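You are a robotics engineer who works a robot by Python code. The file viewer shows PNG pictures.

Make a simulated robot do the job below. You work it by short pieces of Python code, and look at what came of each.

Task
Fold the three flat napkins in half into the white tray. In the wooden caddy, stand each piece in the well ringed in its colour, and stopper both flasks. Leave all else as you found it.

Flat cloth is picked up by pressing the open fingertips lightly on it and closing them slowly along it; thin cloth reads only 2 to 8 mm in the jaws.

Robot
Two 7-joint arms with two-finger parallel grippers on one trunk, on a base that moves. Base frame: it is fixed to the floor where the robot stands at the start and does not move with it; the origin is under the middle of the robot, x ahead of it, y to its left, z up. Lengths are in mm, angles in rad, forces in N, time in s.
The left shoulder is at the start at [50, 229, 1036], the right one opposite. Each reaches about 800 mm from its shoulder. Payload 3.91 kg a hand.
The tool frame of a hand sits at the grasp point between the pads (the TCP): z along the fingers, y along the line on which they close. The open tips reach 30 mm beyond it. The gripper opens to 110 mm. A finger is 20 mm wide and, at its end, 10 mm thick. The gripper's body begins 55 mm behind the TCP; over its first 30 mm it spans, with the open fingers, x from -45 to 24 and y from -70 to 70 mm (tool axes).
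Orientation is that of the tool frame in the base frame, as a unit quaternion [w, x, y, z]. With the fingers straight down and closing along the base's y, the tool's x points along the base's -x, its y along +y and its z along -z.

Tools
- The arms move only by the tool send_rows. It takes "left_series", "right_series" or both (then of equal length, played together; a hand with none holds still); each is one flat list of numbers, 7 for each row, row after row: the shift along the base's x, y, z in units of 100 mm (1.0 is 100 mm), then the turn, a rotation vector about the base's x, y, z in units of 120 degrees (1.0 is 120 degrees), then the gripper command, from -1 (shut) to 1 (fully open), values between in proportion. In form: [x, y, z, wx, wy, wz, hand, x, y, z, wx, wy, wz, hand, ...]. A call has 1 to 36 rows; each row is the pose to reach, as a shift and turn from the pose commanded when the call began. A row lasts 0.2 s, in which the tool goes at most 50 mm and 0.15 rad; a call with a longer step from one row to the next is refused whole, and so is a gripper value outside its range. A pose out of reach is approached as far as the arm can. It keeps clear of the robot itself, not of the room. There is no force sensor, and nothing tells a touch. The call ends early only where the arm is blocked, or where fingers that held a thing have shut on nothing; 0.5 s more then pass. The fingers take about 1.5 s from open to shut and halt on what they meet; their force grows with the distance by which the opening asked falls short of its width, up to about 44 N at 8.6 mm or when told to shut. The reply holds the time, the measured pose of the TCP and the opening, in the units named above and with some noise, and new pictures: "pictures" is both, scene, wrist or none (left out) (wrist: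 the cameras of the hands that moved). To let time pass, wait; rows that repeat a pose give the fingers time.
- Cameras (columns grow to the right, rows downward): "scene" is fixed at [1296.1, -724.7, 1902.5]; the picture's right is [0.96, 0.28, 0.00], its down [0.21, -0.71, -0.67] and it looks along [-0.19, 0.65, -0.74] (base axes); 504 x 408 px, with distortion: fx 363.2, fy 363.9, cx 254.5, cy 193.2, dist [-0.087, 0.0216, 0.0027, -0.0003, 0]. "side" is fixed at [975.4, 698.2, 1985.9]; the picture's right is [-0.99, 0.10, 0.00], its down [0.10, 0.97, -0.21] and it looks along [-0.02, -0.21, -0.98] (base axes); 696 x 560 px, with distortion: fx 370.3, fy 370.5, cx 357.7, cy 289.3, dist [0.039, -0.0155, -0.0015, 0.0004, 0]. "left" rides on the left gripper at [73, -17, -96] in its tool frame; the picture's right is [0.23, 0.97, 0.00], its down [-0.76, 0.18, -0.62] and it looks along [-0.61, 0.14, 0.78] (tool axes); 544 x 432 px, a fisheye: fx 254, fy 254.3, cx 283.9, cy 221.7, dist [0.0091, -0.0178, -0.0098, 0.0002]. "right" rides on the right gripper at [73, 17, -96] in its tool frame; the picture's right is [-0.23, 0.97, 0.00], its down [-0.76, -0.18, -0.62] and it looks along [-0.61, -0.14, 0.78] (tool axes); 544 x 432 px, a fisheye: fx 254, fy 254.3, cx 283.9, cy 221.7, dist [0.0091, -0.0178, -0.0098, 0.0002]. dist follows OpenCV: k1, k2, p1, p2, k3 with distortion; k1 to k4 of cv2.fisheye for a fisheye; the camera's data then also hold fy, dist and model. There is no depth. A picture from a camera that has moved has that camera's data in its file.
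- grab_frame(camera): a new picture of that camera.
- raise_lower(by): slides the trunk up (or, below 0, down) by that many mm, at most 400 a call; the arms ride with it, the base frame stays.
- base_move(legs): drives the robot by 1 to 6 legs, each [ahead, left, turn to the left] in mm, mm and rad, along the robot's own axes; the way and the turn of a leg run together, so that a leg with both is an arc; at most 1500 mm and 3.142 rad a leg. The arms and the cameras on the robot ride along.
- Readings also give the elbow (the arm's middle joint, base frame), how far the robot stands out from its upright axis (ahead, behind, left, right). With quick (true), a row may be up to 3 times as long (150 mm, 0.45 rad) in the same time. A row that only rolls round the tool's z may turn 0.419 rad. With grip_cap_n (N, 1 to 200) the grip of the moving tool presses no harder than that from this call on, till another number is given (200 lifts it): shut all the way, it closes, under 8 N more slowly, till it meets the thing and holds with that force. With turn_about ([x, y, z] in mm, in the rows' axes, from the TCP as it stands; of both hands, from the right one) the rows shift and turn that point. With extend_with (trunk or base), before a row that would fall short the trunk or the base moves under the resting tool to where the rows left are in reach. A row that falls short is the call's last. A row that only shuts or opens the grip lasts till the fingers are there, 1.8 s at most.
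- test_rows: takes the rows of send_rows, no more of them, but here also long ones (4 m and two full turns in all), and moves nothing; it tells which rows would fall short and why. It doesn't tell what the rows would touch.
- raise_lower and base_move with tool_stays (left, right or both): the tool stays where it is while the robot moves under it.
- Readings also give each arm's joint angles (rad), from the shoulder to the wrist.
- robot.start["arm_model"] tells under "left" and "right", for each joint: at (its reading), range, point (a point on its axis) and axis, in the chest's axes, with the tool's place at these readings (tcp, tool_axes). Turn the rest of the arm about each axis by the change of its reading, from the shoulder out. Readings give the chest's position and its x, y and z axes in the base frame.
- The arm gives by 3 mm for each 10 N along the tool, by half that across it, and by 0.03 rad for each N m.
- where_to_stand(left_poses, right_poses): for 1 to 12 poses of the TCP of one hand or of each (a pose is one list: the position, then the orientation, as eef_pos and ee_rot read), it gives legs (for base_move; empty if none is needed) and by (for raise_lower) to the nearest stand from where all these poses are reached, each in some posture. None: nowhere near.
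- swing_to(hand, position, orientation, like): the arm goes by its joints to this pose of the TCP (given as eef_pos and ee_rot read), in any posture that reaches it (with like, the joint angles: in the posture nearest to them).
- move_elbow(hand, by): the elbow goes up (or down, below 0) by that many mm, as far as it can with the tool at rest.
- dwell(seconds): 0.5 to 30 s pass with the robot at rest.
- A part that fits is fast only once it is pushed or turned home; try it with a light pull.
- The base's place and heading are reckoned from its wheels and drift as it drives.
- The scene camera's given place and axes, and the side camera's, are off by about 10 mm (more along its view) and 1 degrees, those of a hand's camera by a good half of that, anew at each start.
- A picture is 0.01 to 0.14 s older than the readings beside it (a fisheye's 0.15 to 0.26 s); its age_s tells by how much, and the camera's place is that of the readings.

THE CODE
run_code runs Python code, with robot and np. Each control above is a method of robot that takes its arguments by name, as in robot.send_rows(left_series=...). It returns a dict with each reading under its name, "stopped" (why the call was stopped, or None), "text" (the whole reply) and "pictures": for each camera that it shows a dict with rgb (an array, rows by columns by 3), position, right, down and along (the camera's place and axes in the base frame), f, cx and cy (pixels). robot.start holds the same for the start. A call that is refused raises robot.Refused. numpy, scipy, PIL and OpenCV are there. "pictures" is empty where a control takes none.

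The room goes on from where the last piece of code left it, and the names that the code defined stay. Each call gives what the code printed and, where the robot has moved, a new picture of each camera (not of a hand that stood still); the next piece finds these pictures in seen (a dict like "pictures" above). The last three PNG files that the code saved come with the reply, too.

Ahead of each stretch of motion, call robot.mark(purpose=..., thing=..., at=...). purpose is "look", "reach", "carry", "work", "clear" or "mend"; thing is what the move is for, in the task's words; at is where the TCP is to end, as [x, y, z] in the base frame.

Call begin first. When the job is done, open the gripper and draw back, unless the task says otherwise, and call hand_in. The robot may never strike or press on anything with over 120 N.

Request:
begin()

```text
The code runs in /workdir/runs/start0.
time_s: 0.0
left_eef_pos: [396.4, 129.0, 1006.7]
left_ee_rot: [0.003, -0.001, 1.0, 0.0]
left_finger_gap: 109.9
left_joint angles: [2.023, 0.66, -1.592, 1.874, -1.157, 1.702, -1.901]
left_elbow: [281.8, 403.0, 1148.0]
right_eef_pos: [500.7, -227.7, 953.9]
right_ee_rot: [0.002, 0.001, 1.0, -0.004]
right_finger_gap: 109.9
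right_joint angles: [1.843, 0.756, -1.627, 1.557, -1.384, 1.709, -2.332]
right_elbow: [280.9, -426.9, 1100.1]
trunk travel left (down, up): [-256.0, 247.0]
robot x, y, heading: [1.7, -2.8, 0.001]
stands out: [550.0, 300.0, 460.0, 500.0]
chest position: [0.1, 0.1, 1036.3]
chest axes: [[1.0, 0.0, 0.0], [0.0, 1.0, 0.0], [0.0, 0.0, 1.0]]
at 0 s; pictures: scene, right, left, side
```

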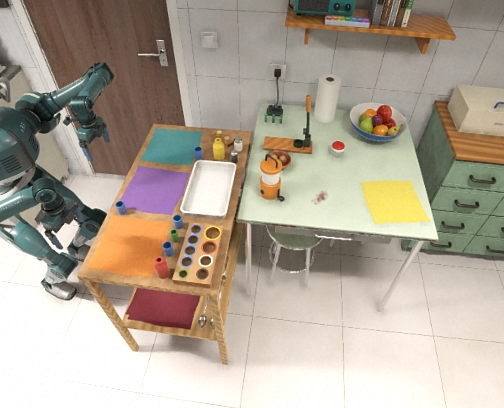

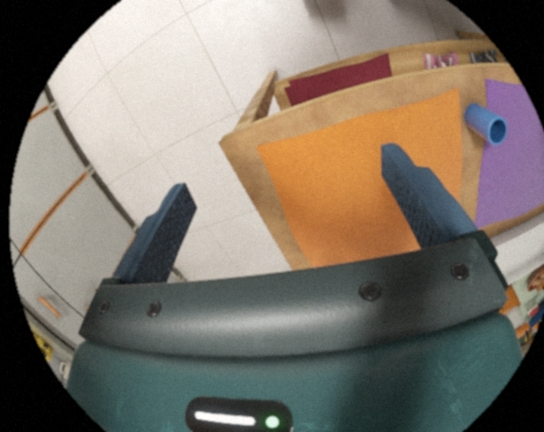

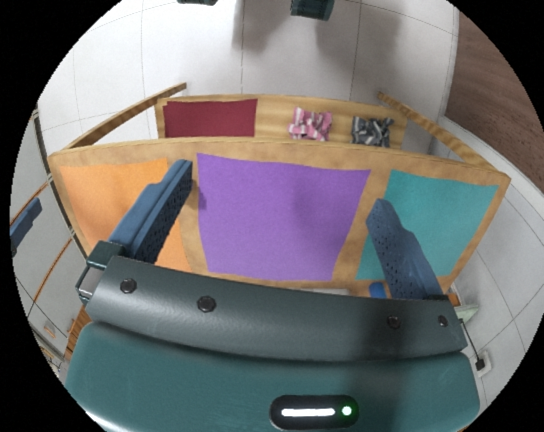

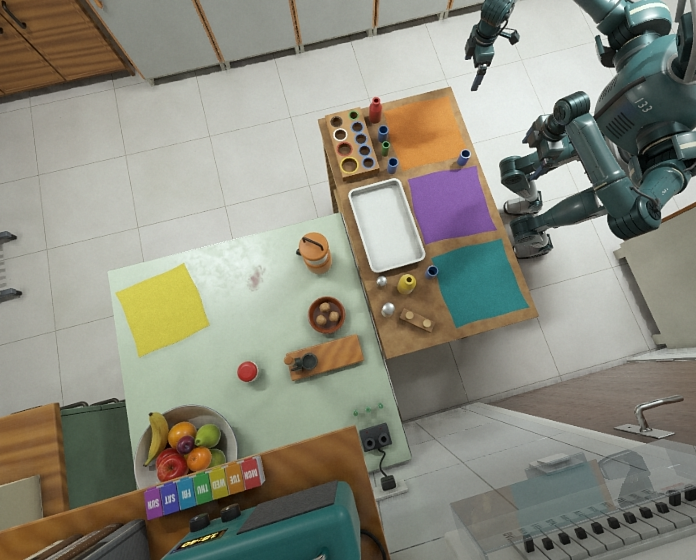

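```python
import cv2, numpy as np
from PIL import Image
S=robot.start
print(S.keys())
for k,v in S['pictures'].items():
    print(k,{a:(b if a!='rgb' else b.shape) for a,b in v.items()})
def crop(img,x0,y0,x1,y1,s,name):
    c=cv2.resize(np.ascontiguousarray(img[y0:y1,x0:x1]),None,fx=s,fy=s,interpolation=cv2.INTER_CUBIC)
    Image.fromarray(c).save(name)
crop(S['pictures']['side']['rgb'],310,80,550,370,4,'a.png')
crop(S['pictures']['scene']['rgb'],70,115,260,345,5,'b.png')
print(S['arm_model'])
```

```text
dict_keys(['stopped', 'text', 'time_s', 'left_eef_pos', 'left_ee_rot', 'left_finger_gap', 'left_joint angles', 'left_elbow', 'right_eef_pos', 'right_ee_rot', 'right_finger_gap', 'right_joint angles', 'right_elbow', 'trunk travel left (down, up)', 'robot x, y, heading', 'stands out', 'chest position', 'chest axes', 'pictures', 'arm_model'])
scene {'position': array([1296.1, -724.7, 1902.5]), 'right': array([0.9593, 0.2823, 0.    ]), 'down': array([ 0.2086, -0.7088, -0.6738]), 'along': array([-0.1902,  0.6464, -0.7389]), 'f': 363.2, 'cx': 254.5, 'cy': 193.2, 'fy': 363.9, 'dist': array([-0.087 ,  0.0216,  0.0027, -0.0003,  0.    ]), 'model': 'radial', 'age_s': 0.059, 'rgb': (408, 504, 3)}
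right {'position': array([ 427. , -209.7, 1049.1]), 'right': array([ 0.2272,  0.9738, -0.0081]), 'down': array([ 0.7581, -0.1717,  0.6291]), 'along': array([ 0.6112, -0.1491, -0.7773]), 'f': 254.0, 'cx': 283.9, 'cy': 221.7, 'fy': 254.3, 'dist': array([ 0.0091, -0.0178, -0.0098,  0.0002]), 'model': 'fisheye', 'age_s': 0.202, 'rgb': (432, 544, 3)}
left {'position': array([ 323. ,  111.7, 1102.2]), 'right': array([-0.2306,  0.9731, -0.0028]), 'down': array([0.757 , 0.1811, 0.6278]), 'along': array([ 0.6113,  0.1427, -0.7784]), 'f': 254.0, 'cx': 283.9, 'cy': 221.7, 'fy': 254.3, 'dist': array([ 0.0091, -0.0178, -0.0098,  0.0002]), 'model': 'fisheye', 'age_s': 0.202, 'rgb': (432, 544, 3)}
side {'position': array([ 975.4,  698.2, 1985.9]), 'right': array([-0.9948,  0.1015,  0.    ]), 'down': array([ 0.0991,  0.9717, -0.2143]), 'along': array([-0.0217, -0.2132, -0.9768]), 'f': 370.3, 'cx': 357.7, 'cy': 289.3, 'fy': 370.5, 'dist': array([ 0.039 , -0.0155, -0.0015,  0.0004,  0.    ]), 'model': 'radial', 'age_s': 0.095, 'rgb': (560, 696, 3)}
{'left': {'at': [2.02319, 0.65939, -1.59226, 1.87501, -1.15663, 1.70239, -1.89997], 'range': [[-1.15192, 2.96706], [-0.40143, 2.56563], [-2.56563, 2.56563], [0.03491, 2.51327], [-2.86234, 2.86234], [-2.00713, 2.00713], [-3.00197, 3.00197]], 'point': [[50.0, 164.6, 0.0], [50.0, 229.0, 0.0], [116.1, 286.0, 32.1], [281.6, 403.1, 112.1], [329.4, 320.1, 133.0], [395.0, 128.8, 160.2], [395.3, 128.8, 105.2]], 'axis': [[0.0, -1.0, 0.0], [-0.437, 0.0, 0.8994], [-0.7109, -0.6126, -0.3454], [0.4252, 0.0169, -0.905], [-0.3216, 0.9374, -0.1336], [0.9456, 0.3252, 0.0057], [-0.0062, 0.0004, 1.0]], 'slides': [False, False, False, False, False, False, False], 'tcp': [396.2, 128.8, -29.8], 'tool_axes': [[-1.0, -0.0021, -0.0062], [-0.0021, 1.0, -0.0005], [0.0062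, -0.0004, -1.0]]}, 'right': {'at': [1.84342, 0.75625, -1.62595, 1.55736, -1.38352, 1.70798, -2.33246], 'range': [[-1.15192, 2.96706], [-0.40143, 2.56563], [-2.56563, 2.56563], [0.03491, 2.51327], [-2.86234, 2.86234], [-2.00713, 2.00713], [-3.00197, 3.00197]], 'point': [[50.0, -164.6, 0.0], [50.0, -229.0, 0.0], [115.2, -292.8, 18.2], [280.7, -427.2, 63.4], [360.2, -372.3, 80.1], [499.7, -226.0, 107.4], [500.0, -226.5, 52.4]], 'axis': [[0.0, -1.0, 0.0], [0.2693, 0.0, -0.9631], [0.7005, -0.6862, 0.1959], [-0.2324, 0.0401, 0.9718], [0.6841, 0.717, 0.134], [-0.7226, 0.6912, -0.0098], [0.0052, -0.0088, -0.9999]], 'slides': [False, False, False, False, False, False, False], 'tcp': [500.7, -227.7, -82.5], 'tool_axes': [[-1.0, 0.0016, -0.0052], [0.0017, 1.0, -0.0088], [0.0052, -0.0088, -0.9999]]}}
at 0 s; pictures: a.png, b.png
```

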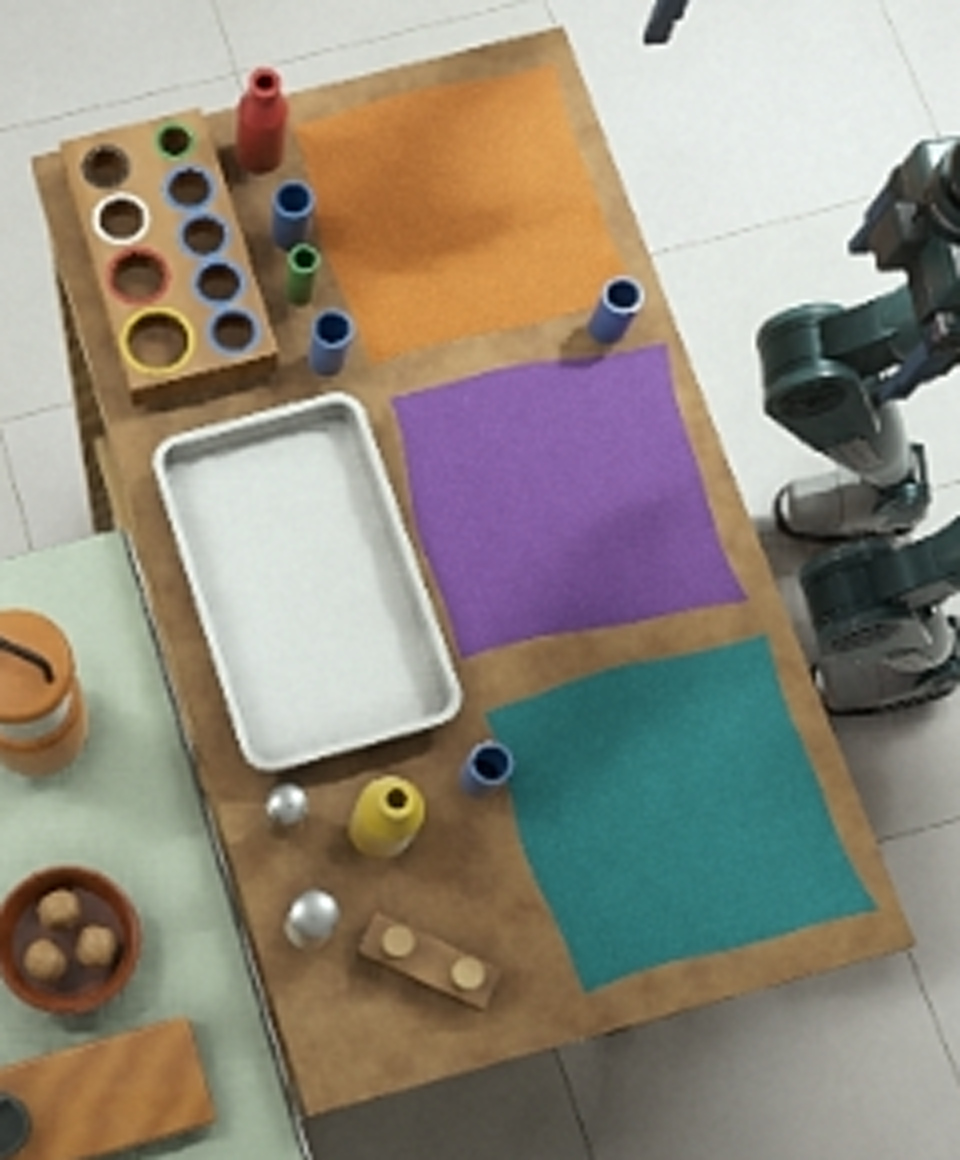

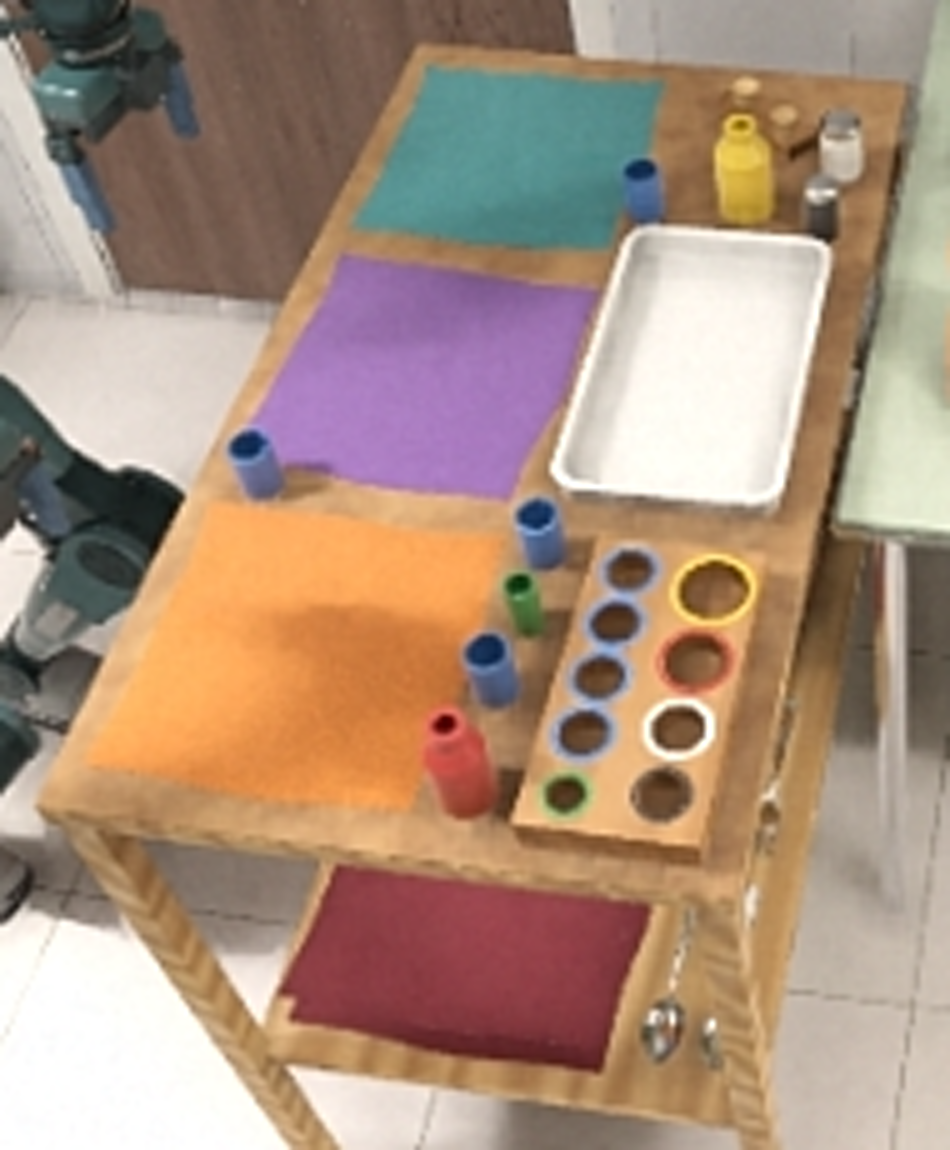

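```python
from scipy.spatial.transform import Rotation as Rot
from scipy.optimize import least_squares
def camK(c): return np.array([[c['f'],0,c['cx']],[0,c.get('fy',c['f']),c['cy']],[0,0,1.]])
def camR(c):
    M=np.array([c['right'],c['down'],c['along']],float)
    u,s,vt=np.linalg.svd(M); return u@vt
def proj(c,P):
    P=np.atleast_2d(np.array(P,float)); Q=(P-c['position'])@camR(c).T
    K=camK(c); d=np.array(c['dist'],float)
    if c['model']=='fisheye':
        r=np.hypot(Q[:,0],Q[:,1]); th=np.arctan2(r,Q[:,2])
        td=th*(1+d[0]*th**2+d[1]*th**4+d[2]*th**6+d[3]*th**8)
        s=td/np.maximum(r,1e-9)
        return np.stack([K[0,0]*Q[:,0]*s+K[0,2],K[1,1]*Q[:,1]*s+K[1,2]],1)
    return cv2.projectPoints(Q.reshape(-1,1,3),np.zeros(3),np.zeros(3),K,d)[0].reshape(-1,2)
def ray(c,uv):
    uv=np.atleast_2d(np.array(uv,float)); K=camK(c); d=np.array(c['dist'],float)
    if c['model']=='fisheye':
        x=(uv[:,0]-K[0,2])/K[0,0]; y=(uv[:,1]-K[1,2])/K[1,1]; td=np.hypot(x,y); th=td.copy()
        for i in range(20):
            th=td/(1+d[0]*th**2+d[1]*th**4+d[2]*th**6+d[3]*th**8)
        s=np.sin(th)/np.maximum(td,1e-9)
        v=np.stack([x*s,y*s,np.cos(th)],1)
    else:
        n=cv2.undistortPoints(uv.reshape(-1,1,2),K,d).reshape(-1,2)
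        v=np.c_[n,np.ones(len(n))]; v/=np.linalg.norm(v,axis=1)[:,None]
    return v@camR(c)
def onz(c,uv,z):
    r=ray(c,uv); t=(z-c['position'][2])/r[:,2]
    return c['position']+r*t[:,None]
def tri(obs):
    A=np.zeros((3,3));b=np.zeros(3); L=[]
    for c,uv in obs:
        r=ray(c,uv)[0]; M=np.eye(3)-np.outer(r,r); A+=M; b+=M@c['position']; L.append((M,c['position']))
    p=np.linalg.solve(A,b)
    return p,[round(float(np.linalg.norm(M@(p-o))),1) for M,o in L]
np.set_printoptions(precision=1,suppress=True,linewidth=150)
P0=S['pictures']
sd=lambda x,y:((x+.5)/4-.5+310,(y+.5)/4-.5+80)
sc=lambda x,y:((x+.5)/5-.5+70,(y+.5)/5-.5+115)
pts={
'tab_nr':((562,28),(40,805)),'tab_nl':((914,943),(418,45)),'tab_fl':((306,1115),(908,85)),'tab_fr':((33,159),(742,903)),
'or_nr':((554,66),(88,765)),'or_fr':((297,128),(410,808)),'or_fl':((375,362),(505,537)),
'pu_fr':((392,398),(510,498)),'pu_fl':((463,658),(600,290)),'pu_nl':((746,598),(340,255)),
'te_nr':((767,634),(352,228)),'te_nl':((877,908),(428,66)),'te_fl':((586,992),(665,80)),
'b1':((622,295),(250,444)),'b2':((332,326),(537,514)),'b3':((293,198),(486,649)),'b4':((491,761),(641,169)),
'green':((304,259),(517,583)),'red':((265,81),(445,721)),'yellow':((397,797),(739,124)),
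'st1':((397,941),(785,115)),'st2':((467,972),(746,87)),
'wg':((174,140),(565,793)),'wb1':((189,186),(583,733)),'wb2':((203,234),(600,677)),'wb3':((218,282),(615,622)),'wb4':((233,330),(630,569)),
'wk':((105,165),(662,793)),'ww':((121,218),(678,728)),'wr':((138,276),(696,661)),'wy':((157,340),(714,589)),
'pep':((287,803),(821,186)),'salt':((315,912),(842,122)),
}
for k,(a,b) in pts.items():
    print(k,*tri([(P0['side'],sd(*a)),(P0['scene'],sc(*b))]))
crop(P0['left']['rgb'],0,60,544,330,2.5,'a.png')
crop(P0['right']['rgb'],200,30,544,300,3.5,'b.png')
```

```text
tab_nr [ 525.5 -297.2  784.9] [3.5, 3.5]
tab_nl [368.8 580.5 774.3] [1.5, 1.5]
tab_fl [874.7 667.7 765.6] [5.4, 5.4]
tab_fr [1024.6 -217.5  777.9] [5.1, 5.1]
or_nr [ 539.1 -258.5  784.1] [2.9, 2.9]
or_fr [ 780.4 -220.6  784.3] [5.2, 5.2]
or_fl [739.1  18.1 780.8] [3.6, 3.6]
pu_fr [727.6  54.4 781.8] [4.7, 4.7]
pu_fl [698.  298.7 775.3] [3.5, 3.5]
pu_nl [451.3 271.7 778.2] [2.3, 2.3]
te_nr [442.1 306.9 779.1] [0.1, 0.1]
te_nl [395.2 549.5 776.2] [0.0, 0.0]
te_fl [639.8 593.5 776.4] [2.4, 2.4]
b1 [531.9   8.7 834.4] [3.1, 3.1]
b2 [780.6  10.1 833.6] [4.8, 4.8]
b3 [ 799.1 -113.6  836.1] [6.0, 6.0]
b4 [699.7 405.2 828.6] [3.5, 3.5]
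green [796.1 -54.4 836.1] [6.2, 6.2]
red [ 816.8 -197.3  877.5] [5.5, 5.5]
yellow [786.3 437.9 874.8] [3.9, 3.9]
st1 [790.  539.9 806.7] [4.4, 4.4]
st2 [738.4 570.4 806. ] [3.7, 3.7]
wg [ 894.3 -194.5  818.5] [7.2, 7.2]
wb1 [ 886.3 -147.5  818.2] [6.4, 6.4]
wb2 [ 878.7 -100.5  816.4] [6.4, 6.4]
wb3 [870.3 -53.1 815.9] [6.4, 6.4]
wb4 [862.3  -5.7 816.2] [6.3, 6.3]
wk [ 957.5 -175.4  818.7] [7.4, 7.4]
ww [ 948.3 -123.5  816.4] [7.3, 7.3]
wr [939.1 -66.8 814.5] [6.8, 6.8]
wy [928.6  -3.8 814.7] [6.5, 6.5]
pep [866.8 424.  833.4] [4.7, 4.7]
salt [855.9 514.3 833.4] [3.8, 3.8]
at 0 s; pictures: a.png, b.png
```

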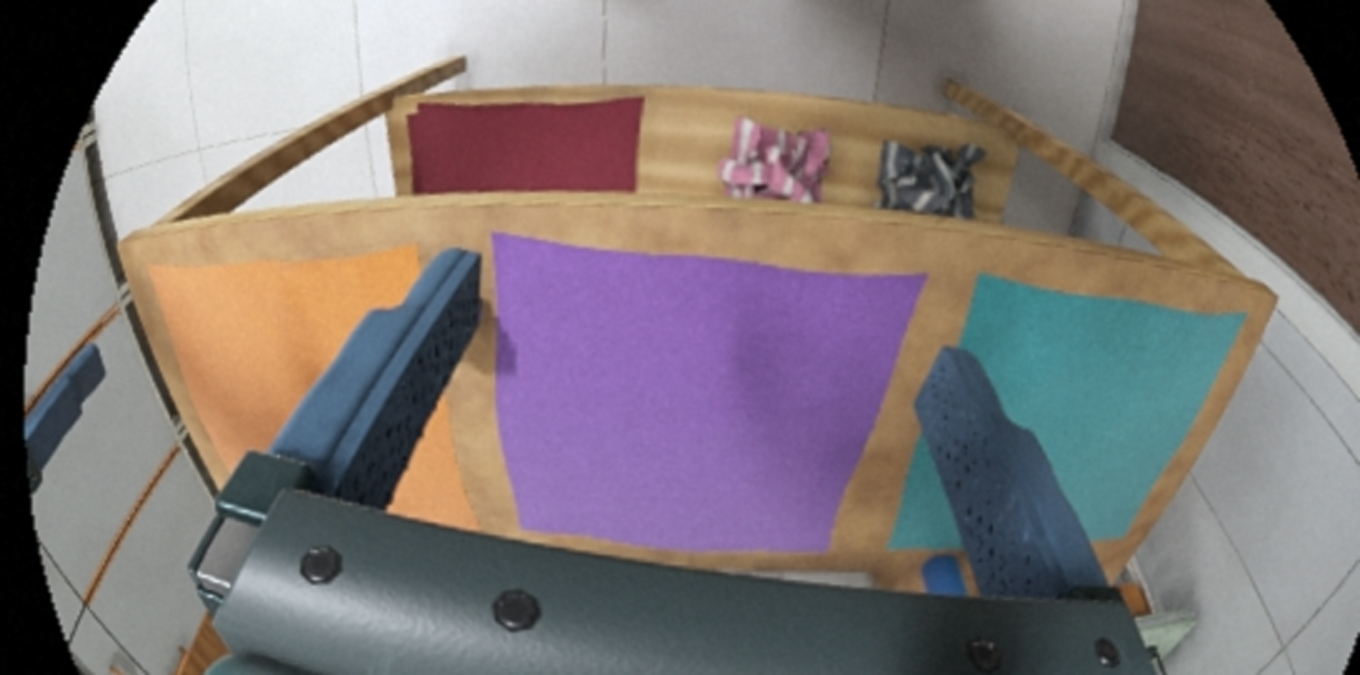

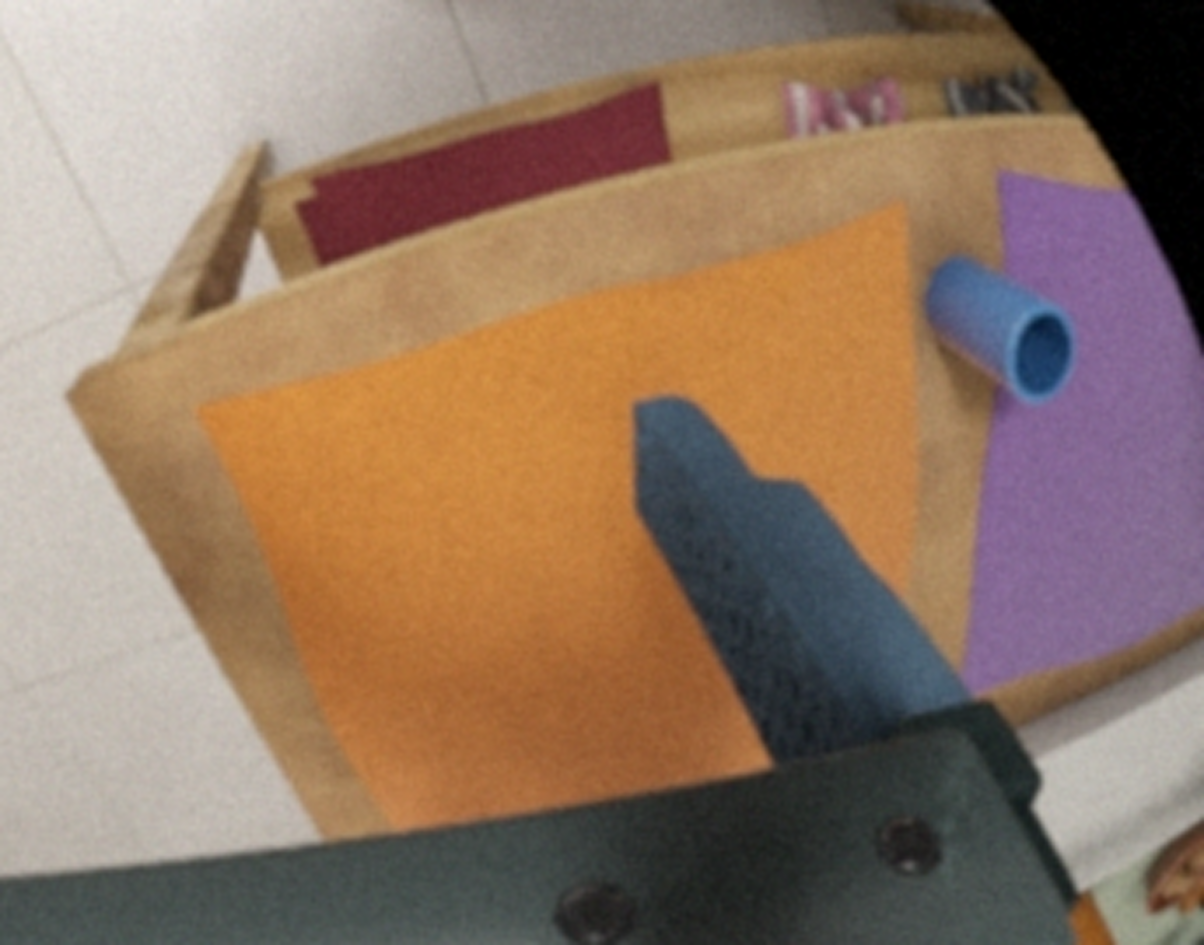

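```python
def avg(cam,n=6):
    fs=[robot.grab_frame(camera=cam)['pictures'][cam] for i in range(n)]
    c=dict(fs[-1]); c['rgb']=np.mean([f['rgb'].astype(float) for f in fs],0).round().astype(np.uint8)
    for k in ('position','right','down','along'): c[k]=np.mean([f[k] for f in fs],0)
    return c
A0={k:avg(k,8) for k in ('scene','side','left','right')}
crop(A0['side']['rgb'],440,0,696,290,4,'a.png')
crop(A0['scene']['rgb'],0,50,240,380,4,'b.png')
crop(A0['left']['rgb'],0,0,544,300,2.5,'c.png')
```

```text
at 0 s; pictures: a.png, b.png, c.png
```

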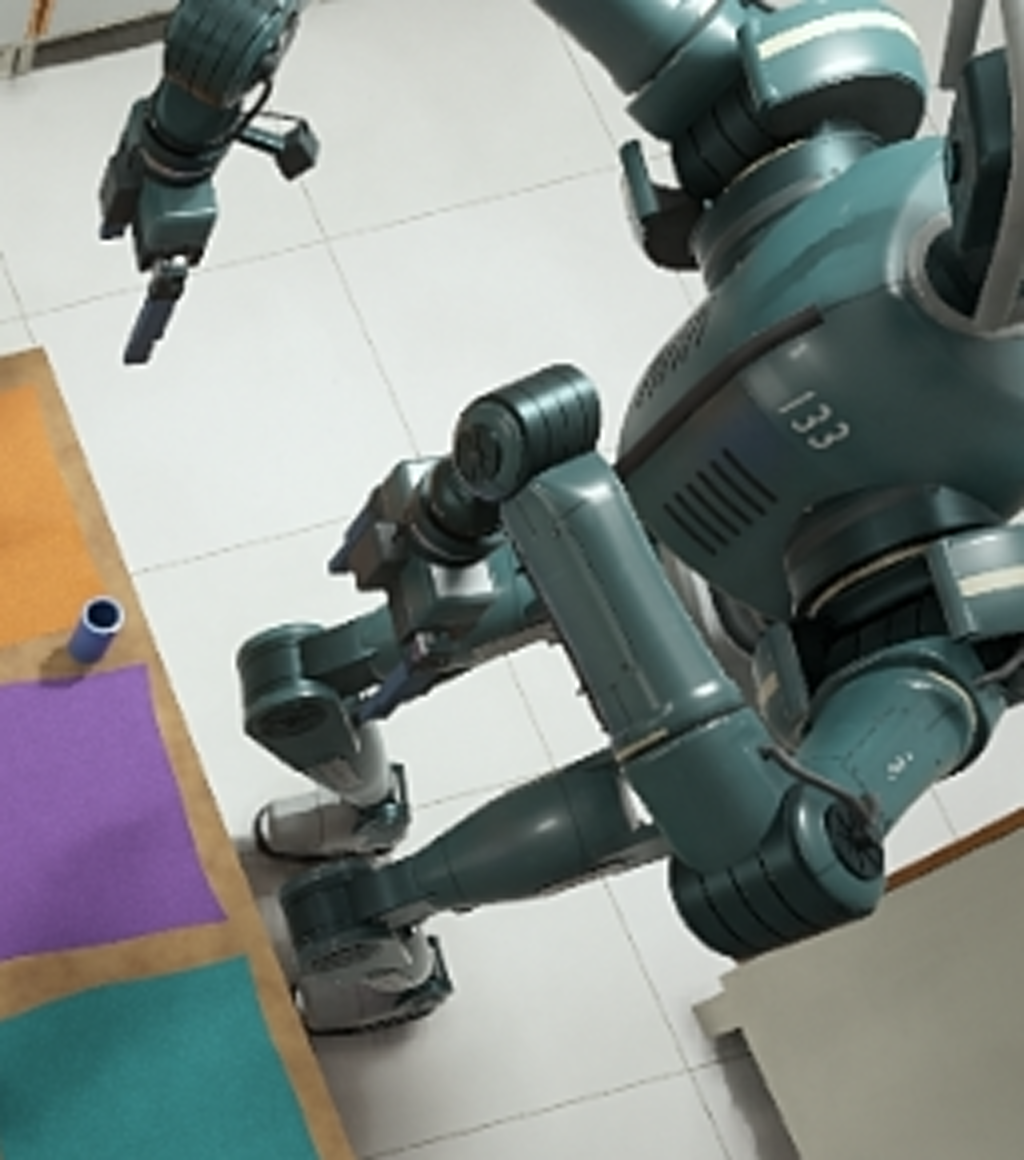

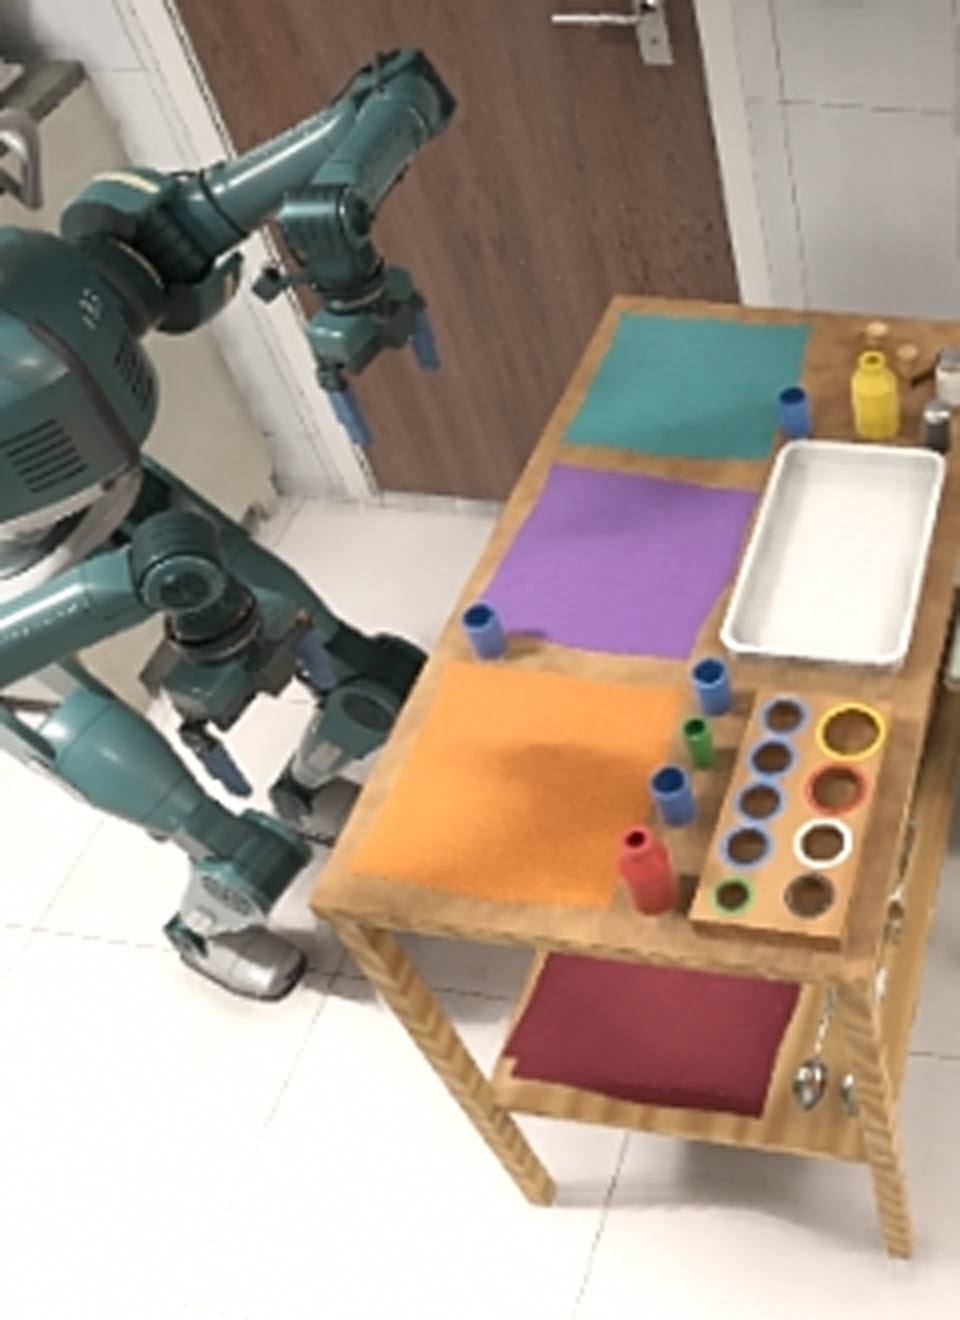

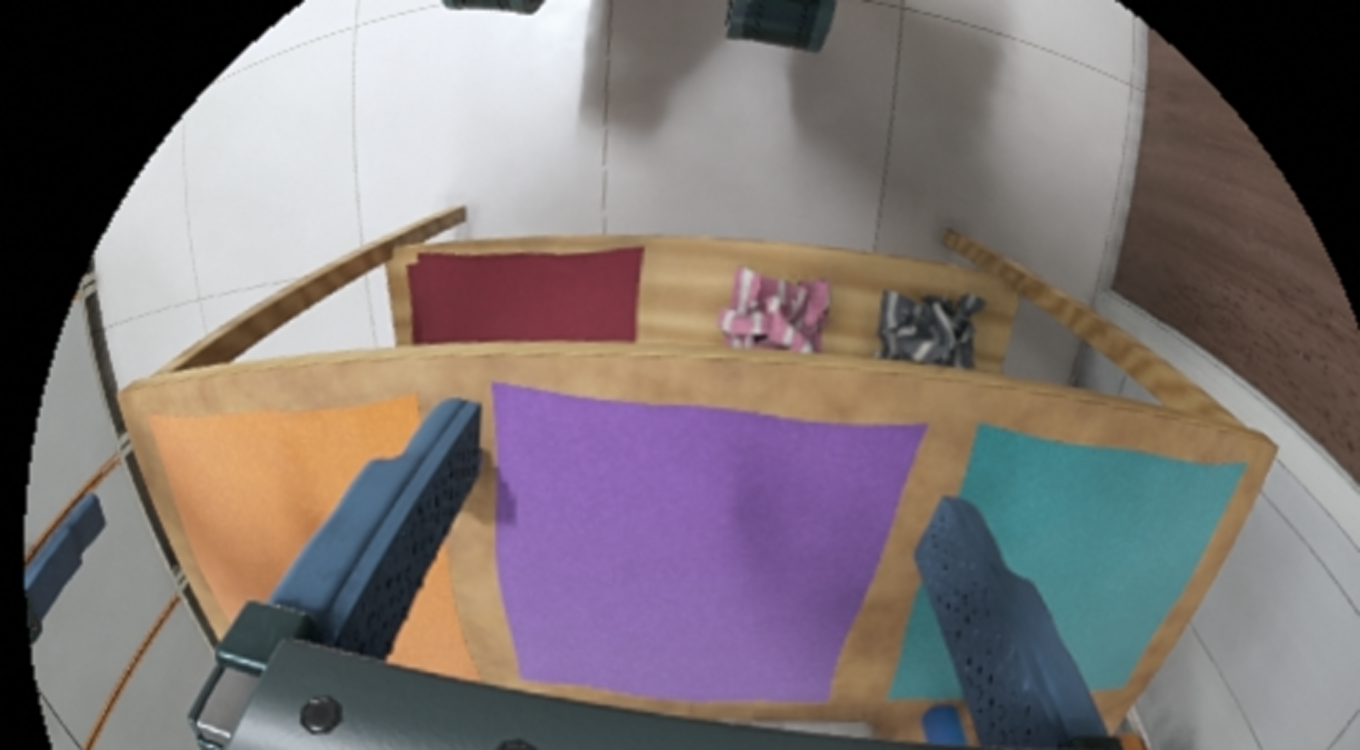

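```python
def cv(x0,y0,s): return lambda x,y:((x+.5)/s-.5+x0,(y+.5)/s-.5+y0)
lf=cv(0,60,2.5); rt=cv(200,30,3.5); sd2=cv(440,0,4); sc2=cv(0,50,4); lf2=cv(0,0,2.5)
obs={k:[('side',sd(*a)),('scene',sc(*b))] for k,(a,b) in pts.items()}
obs['tab_nr']+=[('left',lf(118,243)),('right',rt(66,393))]
obs['tab_nl']+=[('left',lf(1278,297))]
obs['or_nr']+=[('left',lf(149,266)),('right',rt(195,408))]
obs['or_nl']=[('scene',sc(210,503)),('left',lf(417,242)),('right',rt(906,200))]
obs['pu_nr']=[('side',sd(667,344)),('left',lf(492,231)),('right',rt(999,168))]
obs['pu_nl']+=[('left',lf(928,273))]
obs['pu_fr']+=[('left',lf(521,528)),('right',rt(962,695))]
obs['pu_fl']+=[('left',lf(829,551))]
obs['te_nr']+=[('left',lf(979,273))]
obs['te_nl']+=[('left',lf(1247,313))]
obs['te_fr']=[('side',sd(486,714)),('left',lf(889,549)),('scene',sc(612,252))]
obs['b1']+=[('right',rt(1040,352))]
def adj(c,p):
    d=dict(c); R=Rot.from_rotvec(p[3:6]).as_matrix()
    d['position']=c['position']+p[:3]
    for k in ('right','down','along'): d[k]=R@c[k]
    return d
names=list(obs); cams=['side','scene','left','right']
X0=np.array([tri([(A0[c],uv) for c,uv in obs[n]])[0] for n in names])
flat=[i for i,n in enumerate(names) if n[:3] in('tab','or_','pu_','te_')]
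wells=[i for i,n in enumerate(names) if n[0]=='w']
cups=[names.index(n) for n in('b1','b2','b3','b4')]
def res(x):
    cs={c:adj(A0[c],x[6*i:6*i+6]) for i,c in enumerate(cams)}
    X=x[27:].reshape(-1,3); r=[]
    for j,n in enumerate(names):
        for c,uv in obs[n]: r+=list((proj(cs[c],X[j])[0]-uv)/0.6)
    for i,c in enumerate(cams):
        sp,sr=(8,0.012) if i<2 else (5,0.008)
        r+=list(x[6*i:6*i+3]/sp)+list(x[6*i+3:6*i+6]/sr)
    r+=list((X[flat,2]-x[24])/1.0)+list((X[wells,2]-x[25])/.3)+list((X[cups,2]-x[26])/.3)
    return np.array(r)
o=least_squares(res,np.r_[np.zeros(24),780,816,833,X0.ravel()],x_scale='jac')
print(o.cost,len(o.fun),o.x[24:27])
with np.printoptions(precision=4): print(o.x[:24].reshape(4,6))
CP={c:o.x[6*i:6*i+6] for i,c in enumerate(cams)}
C0={c:adj(A0[c],CP[c]) for c in cams}
W=dict(zip(names,o.x[27:].reshape(-1,3)))
for n in names: print(n,W[n])
print('rknee',tri([(C0['side'],sd2(290,712)),(C0['scene'],sc2(235,890))]))
print('lknee front',tri([(C0['side'],sd2(285,915)),(C0['left'],lf2(778,45))]))
print('toe',onz(C0['side'],sd2(256,830),20),onz(C0['scene'],sc2(303,975),20))
print('shelf cloth',tri([(C0['scene'],sc2(511,1075)),(C0['left'],lf2(407,264)),(C0['right'],rt(295,201))]))
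print('shelf corner',tri([(C0['scene'],sc2(487,1100)),(C0['left'],lf2(388,246))]))
print('leg foot',onz(C0['scene'],sc2(540,1200),0),onz(C0['left'],lf2(462,213),0),onz(C0['left'],lf2(950,237),0))
```

```text
22.200517811250453 227 [786.7 821.6 838.1]
[[-11.059   -5.7509  -6.5461  -0.005    0.0002  -0.0048]
 [  1.6786  -8.5703   9.4657   0.0028  -0.       0.0027]
 [ -1.6887   2.7069   1.4586   0.0004   0.0089  -0.0107]
 [  5.3531   2.8873  -2.5991  -0.004   -0.0045   0.0106]]
tab_nr [ 513.7 -301.6  786.3]
tab_nl [366.8 573.1 786.5]
tab_fl [870.1 657.3 786.4]
tab_fr [1016.4 -221.7  786.2]
or_nr [ 529.1 -263.   786.7]
or_fr [ 770.9 -224.7  786.9]
or_fl [730.8  14.6 786.8]
pu_fr [718.9  51.3 787.2]
pu_fl [691.6 295.3 786.7]
pu_nl [444.9 269.4 786.8]
te_nr [435.9 301.3 786.7]
te_nl [391.5 543.  786.9]
te_fl [635.  586.  786.9]
b1 [523.    3.4 838. ]
b2 [771.9   6.8 838.1]
b3 [ 789.7 -117.3  838.1]
b4 [693.7 400.1 838.1]
green [787.5 -57.7 841.1]
red [ 807.5 -200.8  880.8]
yellow [780.2 432.5 886.1]
st1 [784.8 532.8 819.8]
st2 [733.7 562.9 819.6]
wg [ 885.1 -198.4  821.6]
wb1 [ 877.3 -151.3  821.6]
wb2 [ 870.  -104.1  821.6]
wb3 [861.8 -56.6 821.6]
wb4 [853.9  -9.3 821.6]
wk [ 948.4 -179.6  821.7]
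ww [ 939.6 -127.3  821.6]
wr [930.7 -70.5 821.6]
wy [920.4  -7.5 821.6]
pep [860.2 418.3 844.8]
salt [849.6 507.4 846.2]
or_nl [487.6 -20.7 787.1]
pu_nr [473.2  25.3 787.1]
te_fr [680.6 345.2 786.5]
rknee (array([ 118.1, -144.8,  345.8]), [12.3, 12.3])
lknee front (array([223.1, 151.8, 437.9]), [7.9, 7.9])
toe [[  46.9 -130.4   20. ]] [[  38.5 -110.9   20. ]]
shelf cloth (array([ 544. , -241.2,  316. ]), [1.3, 1.1, 1.7])
shelf corner (array([ 525.7, -275.6,  305.6]), [1.8, 1.8])
leg foot [[ 515.5 -285.8   -0. ]] [[ 529.6 -282.5    0. ]] [[387.3 560.2   0. ]]
at 0 s; pictures: none, as the robot has not moved
```

```python
TH=np.radians(9.45); U=np.array([np.cos(TH),np.sin(TH),0]); V=np.array([-np.sin(TH),np.cos(TH),0]); Z=np.array([0,0,1.])
RT=np.array([U,V,Z])
def T(p): return np.array(p,float)@RT.T     # base -> table axes
def B(p): return np.array(p,float)@RT       # table axes -> base
for n in names: print(n,T(W[n]))
print('wall',T(onz(C0['scene'],[sc2(280,497),sc2(375,500),sc2(490,505)],0)),T(onz(C0['left'],[lf2(1140,20),lf2(1105,290)],0)))
print('door handle',T(tri([(C0['side'],(645,405)),(C0['scene'],(160,54))])[0]))
print('cabinet', T(onz(C0['side'],[(621,242)],900)))
def ortho(c,z,u0,u1,v0,v1,s=2,off=None):
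    # picture: up = +u, left = +v
    vv,uu=np.meshgrid(np.arange(v1,v0,-1/s),np.arange(u1,u0,-1/s))
    Pn=B(np.stack([uu.ravel(),vv.ravel(),np.full(uu.size,z)],1))
    if off is not None: Pn=off(Pn)
    p=proj(c,Pn).astype(np.float32).reshape(*uu.shape,2)
    im=cv2.remap(c['rgb'],p[...,0],p[...,1],cv2.INTER_CUBIC)
    return im
def grid(im,u0,u1,v0,v1,s,step=50):
    im=im.copy()
    for u in range(int(np.ceil(u0/step))*step,int(u1),step):
        y=int(round((u1-u)*s)); im[y,::4]=(0,0,0); cv2.putText(im,str(u),(2,y-2),0,.4,(0,0,0),1)
    for v in range(int(np.ceil((v0+1)/step))*step,int(v1),step):
        x=int(round((v1-v)*s)); im[::4,x]=(0,0,0); cv2.putText(im,str(v),(x+2,12),0,.4,(0,0,0),1)
    return im
def og(c,z,u0,u1,v0,v1,s=2,step=50,off=None): return grid(ortho(c,z,u0,u1,v0,v1,s,off),u0,u1,v0,v1,s,step)
def save(im,n): Image.fromarray(im).save(n)
save(np.vstack([og(C0[k],816,700,980,-120,300,2) for k in('side','scene')]),'a.png')
save(og(C0['side'],786.7,430,980,-400,520,1.5),'b.png')
```

```text
tab_nr [ 457.2 -381.9  786.3]
tab_nl [455.9 505.1 786.5]
tab_fl [966.2 505.5 786.4]
tab_fr [ 966.2 -385.6  786.2]
or_nr [ 478.7 -346.3  786.7]
or_fr [ 723.6 -348.2  786.9]
or_fl [ 723.3 -105.6  786.8]
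pu_fr [717.6 -67.4 787.2]
pu_fl [730.8 177.8 786.7]
pu_nl [483.1 192.7 786.8]
te_nr [479.4 225.6 786.7]
te_nl [475.3 471.3 786.9]
te_fl [722.6 473.8 786.9]
b1 [516.5 -82.5 838. ]
b2 [ 762.6 -120.   838.1]
b3 [ 759.7 -245.3  838.1]
b4 [750.  280.8 838.1]
green [ 767.3 -186.2  841.1]
red [ 763.5 -330.6  880.8]
yellow [840.6 298.5 886.1]
st1 [861.6 396.7 819.8]
st2 [816.1 434.8 819.6]
wg [ 840.5 -341.1  821.6]
wb1 [ 840.5 -293.3  821.6]
wb2 [ 841.1 -245.5  821.6]
wb3 [ 840.8 -197.4  821.6]
wb4 [ 840.8 -149.3  821.6]
wk [ 906.1 -332.9  821.7]
ww [ 905.9 -279.9  821.6]
wr [ 906.5 -222.3  821.6]
wy [ 906.7 -158.5  821.6]
pep [917.2 271.3 844.8]
salt [921.4 361.  846.2]
or_nl [ 477.6 -100.5  787.1]
pu_nr [470.9 -52.7 787.1]
te_fr [728.1 228.7 786.5]
wall [[-490.6  829.     0. ]
 [-298.9  843.     0. ]
 [ -70.3  856.3    0. ]] [[-104.6  835.7    0. ]
 [ 505.3  842.2    0. ]]
door handle [ 440.2  777.1 1041.1]
cabinet [[194.8 364.1 900. ]]
Traceback (most recent call last):
  File "code5", line 27, in <module>
    save(np.vstack([og(C0[k],816,700,980,-120,300,2) for k in('side','scene')]),'a.png')
                    ~~^^^^^^^^^^^^^^^^^^^^^^^^^^^^^^
  File "code5", line 25, in og
    def og(c,z,u0,u1,v0,v1,s=2,step=50,off=None): return grid(ortho(c,z,u0,u1,v0,v1,s,off),u0,u1,v0,v1,s,step)
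                                                         ~~~~^^^^^^^^^^^^^^^^^^^^^^^^^^^^^^^^^^^^^^^^^^^^^^^^^
  File "code5", line 21, in grid
    y=int(round((u1-u)*s)); im[y,::4]=(0,0,0); cv2.putText(im,str(u),(2,y-2),0,.4,(0,0,0),1)
                            ~~^^^^^^^
IndexError: index 560 is out of bounds for axis 0 with size 560
at 0 s; pictures: none, as the robot has not moved
```

```python
def grid(im,u0,u1,v0,v1,s,step=50):
    im=im.copy()
    for u in range(int(np.ceil((u0+1)/step))*step,int(u1),step):
        y=int(round((u1-u)*s)); im[y,::4]=(0,0,0); cv2.putText(im,str(u),(2,y-2),0,.4,(0,0,0),1)
    for v in range(int(np.ceil((v0+1)/step))*step,int(v1),step):
        x=int(round((v1-v)*s)); im[::4,x]=(0,0,0); cv2.putText(im,str(v),(x+2,12),0,.4,(0,0,0),1)
    return im
print('cabinet', T(onz(C0['side'],[(621,242)],80)))
save(np.vstack([og(C0[k],816,700,980,-120,300,2) for k in('side','scene')]),'a.png')
save(og(C0['side'],786.7,430,980,-400,520,1.5),'b.png')
def Rtool(yaw,pitch=0,lean=0):
    """yaw: table-frame heading (deg) of the direction away from the camera (tool -x); pitch: fingers swing toward that direction; lean: about tool x"""
    R0=np.array([[-1,0,0],[0,1,0],[0,0,-1.]]).T
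    return Rot.from_euler('z',np.degrees(TH)+yaw,degrees=True)*Rot.from_euler('y',-pitch,degrees=True)*Rot.from_euler('x',lean,degrees=True)*Rot.from_matrix(R0)
def q(R): x=R.as_quat(); return [float(x[3]),float(x[0]),float(x[1]),float(x[2])]
def Rq(w): return Rot.from_quat([w[1],w[2],w[3],w[0]])
def pose(p,R): return [float(a) for a in B(p)]+q(R)
print(robot.where_to_stand(left_poses=[pose([600,170,816],Rtool(90)),pose([780,190,830],Rtool(90)),pose([880,190,950],Rtool(90))],right_poses=[pose([600,-40,816],Rtool(-90)),pose([780,-20,830],Rtool(-90)),pose([880,-20,950],Rtool(-90))])['text'])
print(robot.where_to_stand(right_poses=[pose([906,-333,850],Rtool(0))])['text'])
```

```text
cabinet [[-466.3  242.1   80. ]]
legs: None
by: None
legs: [[675.0, -600.0, 0.0], [0.0, 0.0, 1.047]]
by: 0.0
at 0 s; pictures: scene, side, a.png, b.png
```

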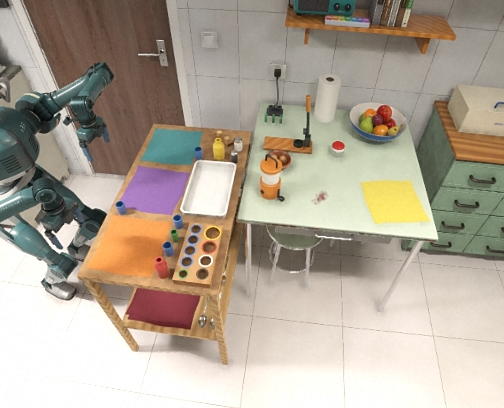

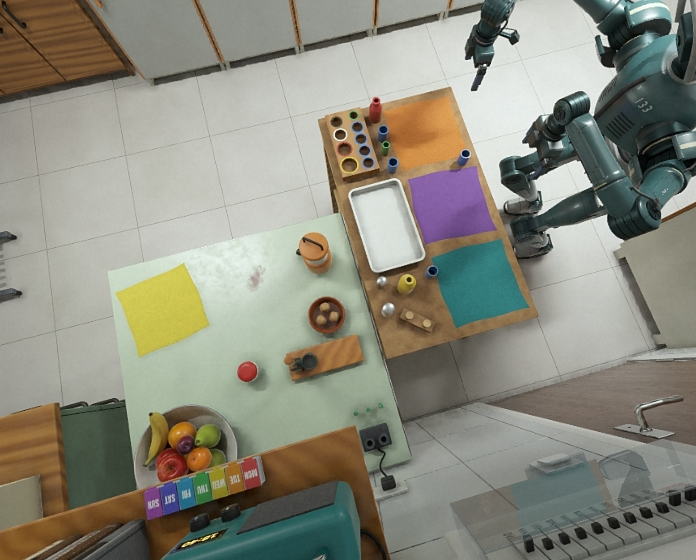

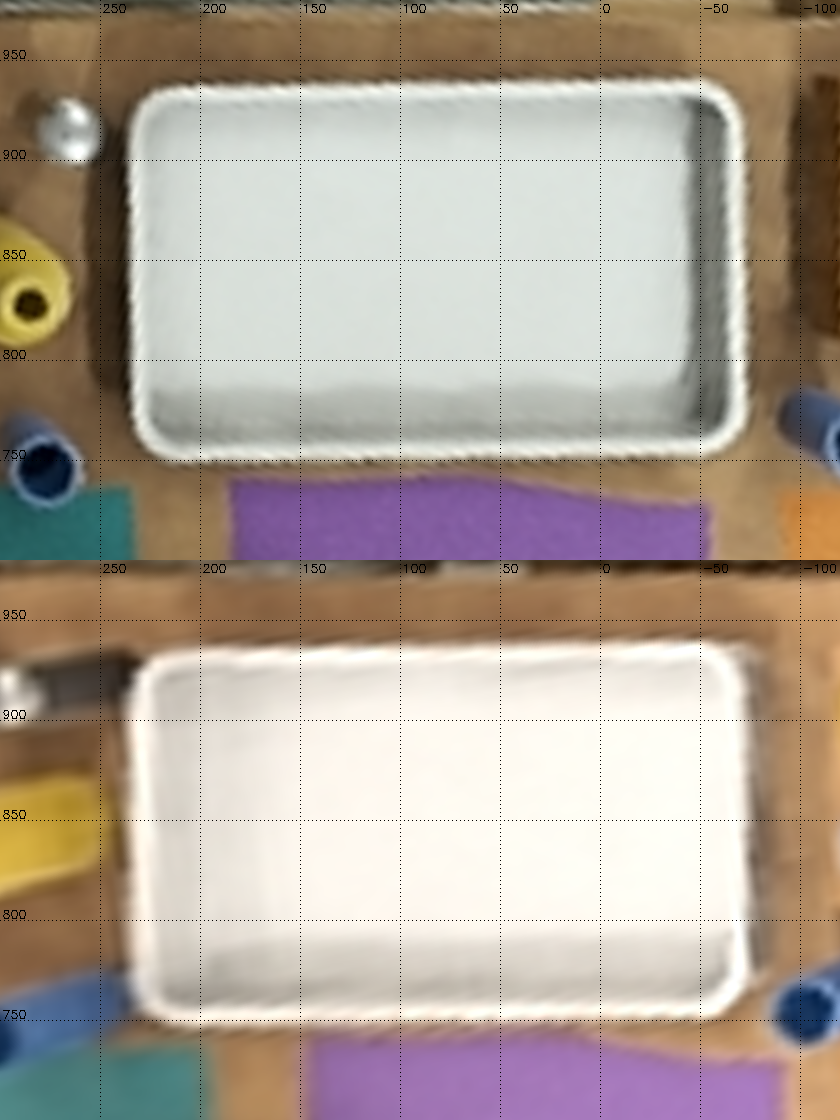

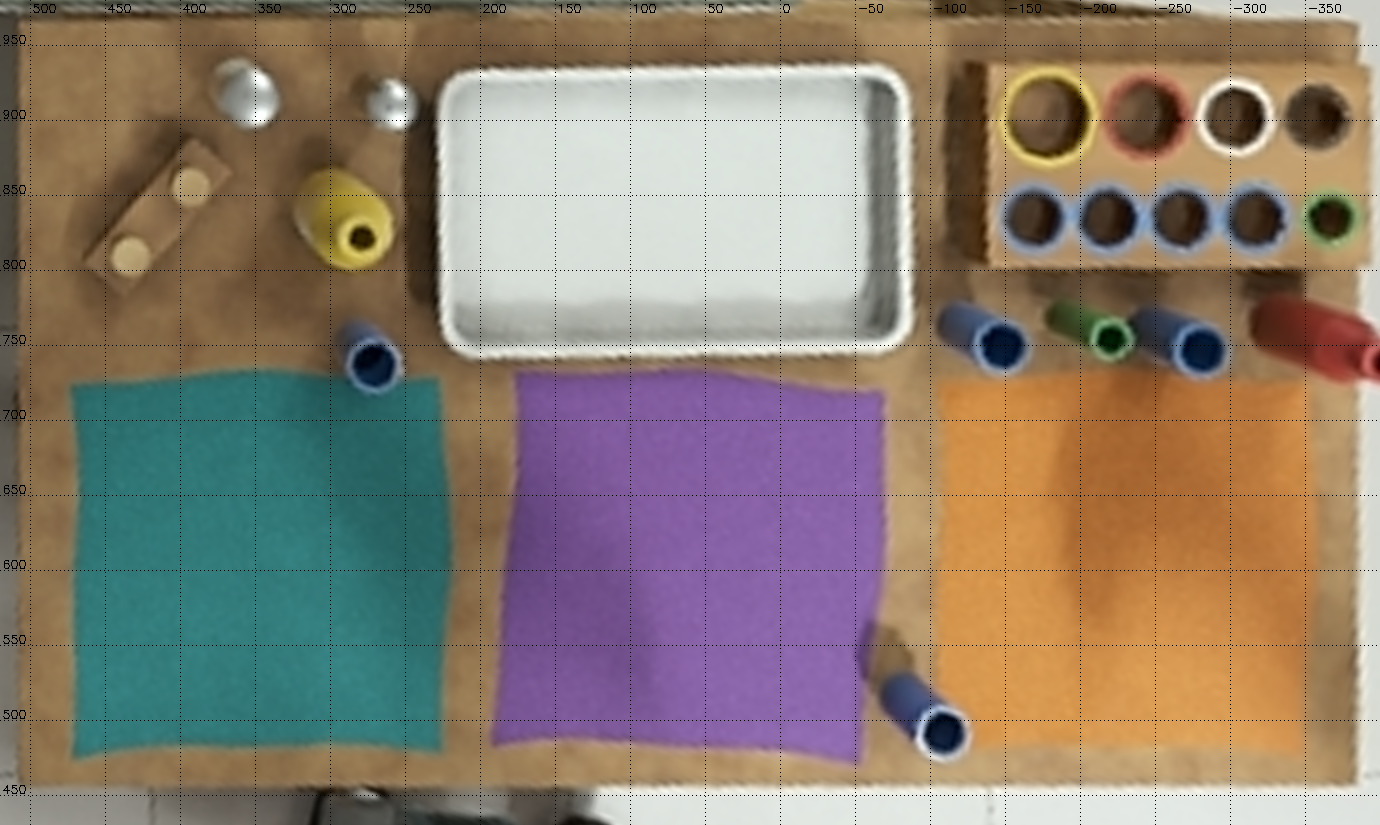

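```python
for u in (700,760,800,840,870,900):
    r=robot.where_to_stand(left_poses=[pose([u,190,830],Rtool(-90))],right_poses=[pose([u,-20,830],Rtool(90))]); print(u,r['text'].replace('\n',' '))
for u in (760,800,840,870,900,930,960):
    r=robot.where_to_stand(left_poses=[pose([u,190,830],Rtool(0,30))],right_poses=[pose([u,-20,830],Rtool(0,30))]); print(u,r['text'].replace('\n',' '))
AM=S['arm_model']
def fk(h,j):
    m=AM[h]; R=np.eye(3); t=np.zeros(3); pts_=[]
    for a,p,ax,jj in zip(m['at'],m['point'],m['axis'],j):
        p=np.array(p); ax=np.array(ax)/np.linalg.norm(ax)
        pts_.append(R@p+t)
        Ri=Rot.from_rotvec(ax*(jj-a)).as_matrix()
        t=t+R@(p-Ri@p); R=R@Ri
    return R@np.array(m['tcp'])+t, Rot.from_matrix(R@np.array(m['tool_axes']).T), np.array(pts_)
for h in('left','right'):
    j=np.array(S[h+'_joint angles']); 
    for e in (0.04,0.2,0.4,0.6):
        j[3]=e; p=fk(h,j)[2]; print(h,e,np.linalg.norm(p[5]-p[1]))
```

```text
700 legs: [[150.0, 75.0, 0.0], [0.0, 0.0, 0.262]] by: 0.0
760 legs: [[150.0, 75.0, 0.0], [0.0, 0.0, 0.262]] by: 0.0
800 legs: None by: None
840 legs: None by: None
870 legs: None by: None
900 legs: None by: None
760 legs: [[150.0, 75.0, 0.0], [0.0, 0.0, 0.262]] by: 0.0
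800 legs: [[150.0, 75.0, 0.0], [0.0, 0.0, 0.262]] by: 0.0
840 legs: [[150.0, 75.0, 0.0], [0.0, 0.0, 0.262]] by: 0.0
870 legs: None by: None
900 legs: None by: None
930 legs: None by: None
960 legs: None by: None
left 0.04 610.7260067309494
left 0.2 610.9947996618619
left 0.4 605.8384220453031
left 0.6 594.6303848221667
right 0.04 610.6840438819341
right 0.2 610.9506004636213
right 0.4 605.7918484812255
right 0.6 594.5819273184653
at 0 s; pictures: scene, side
```

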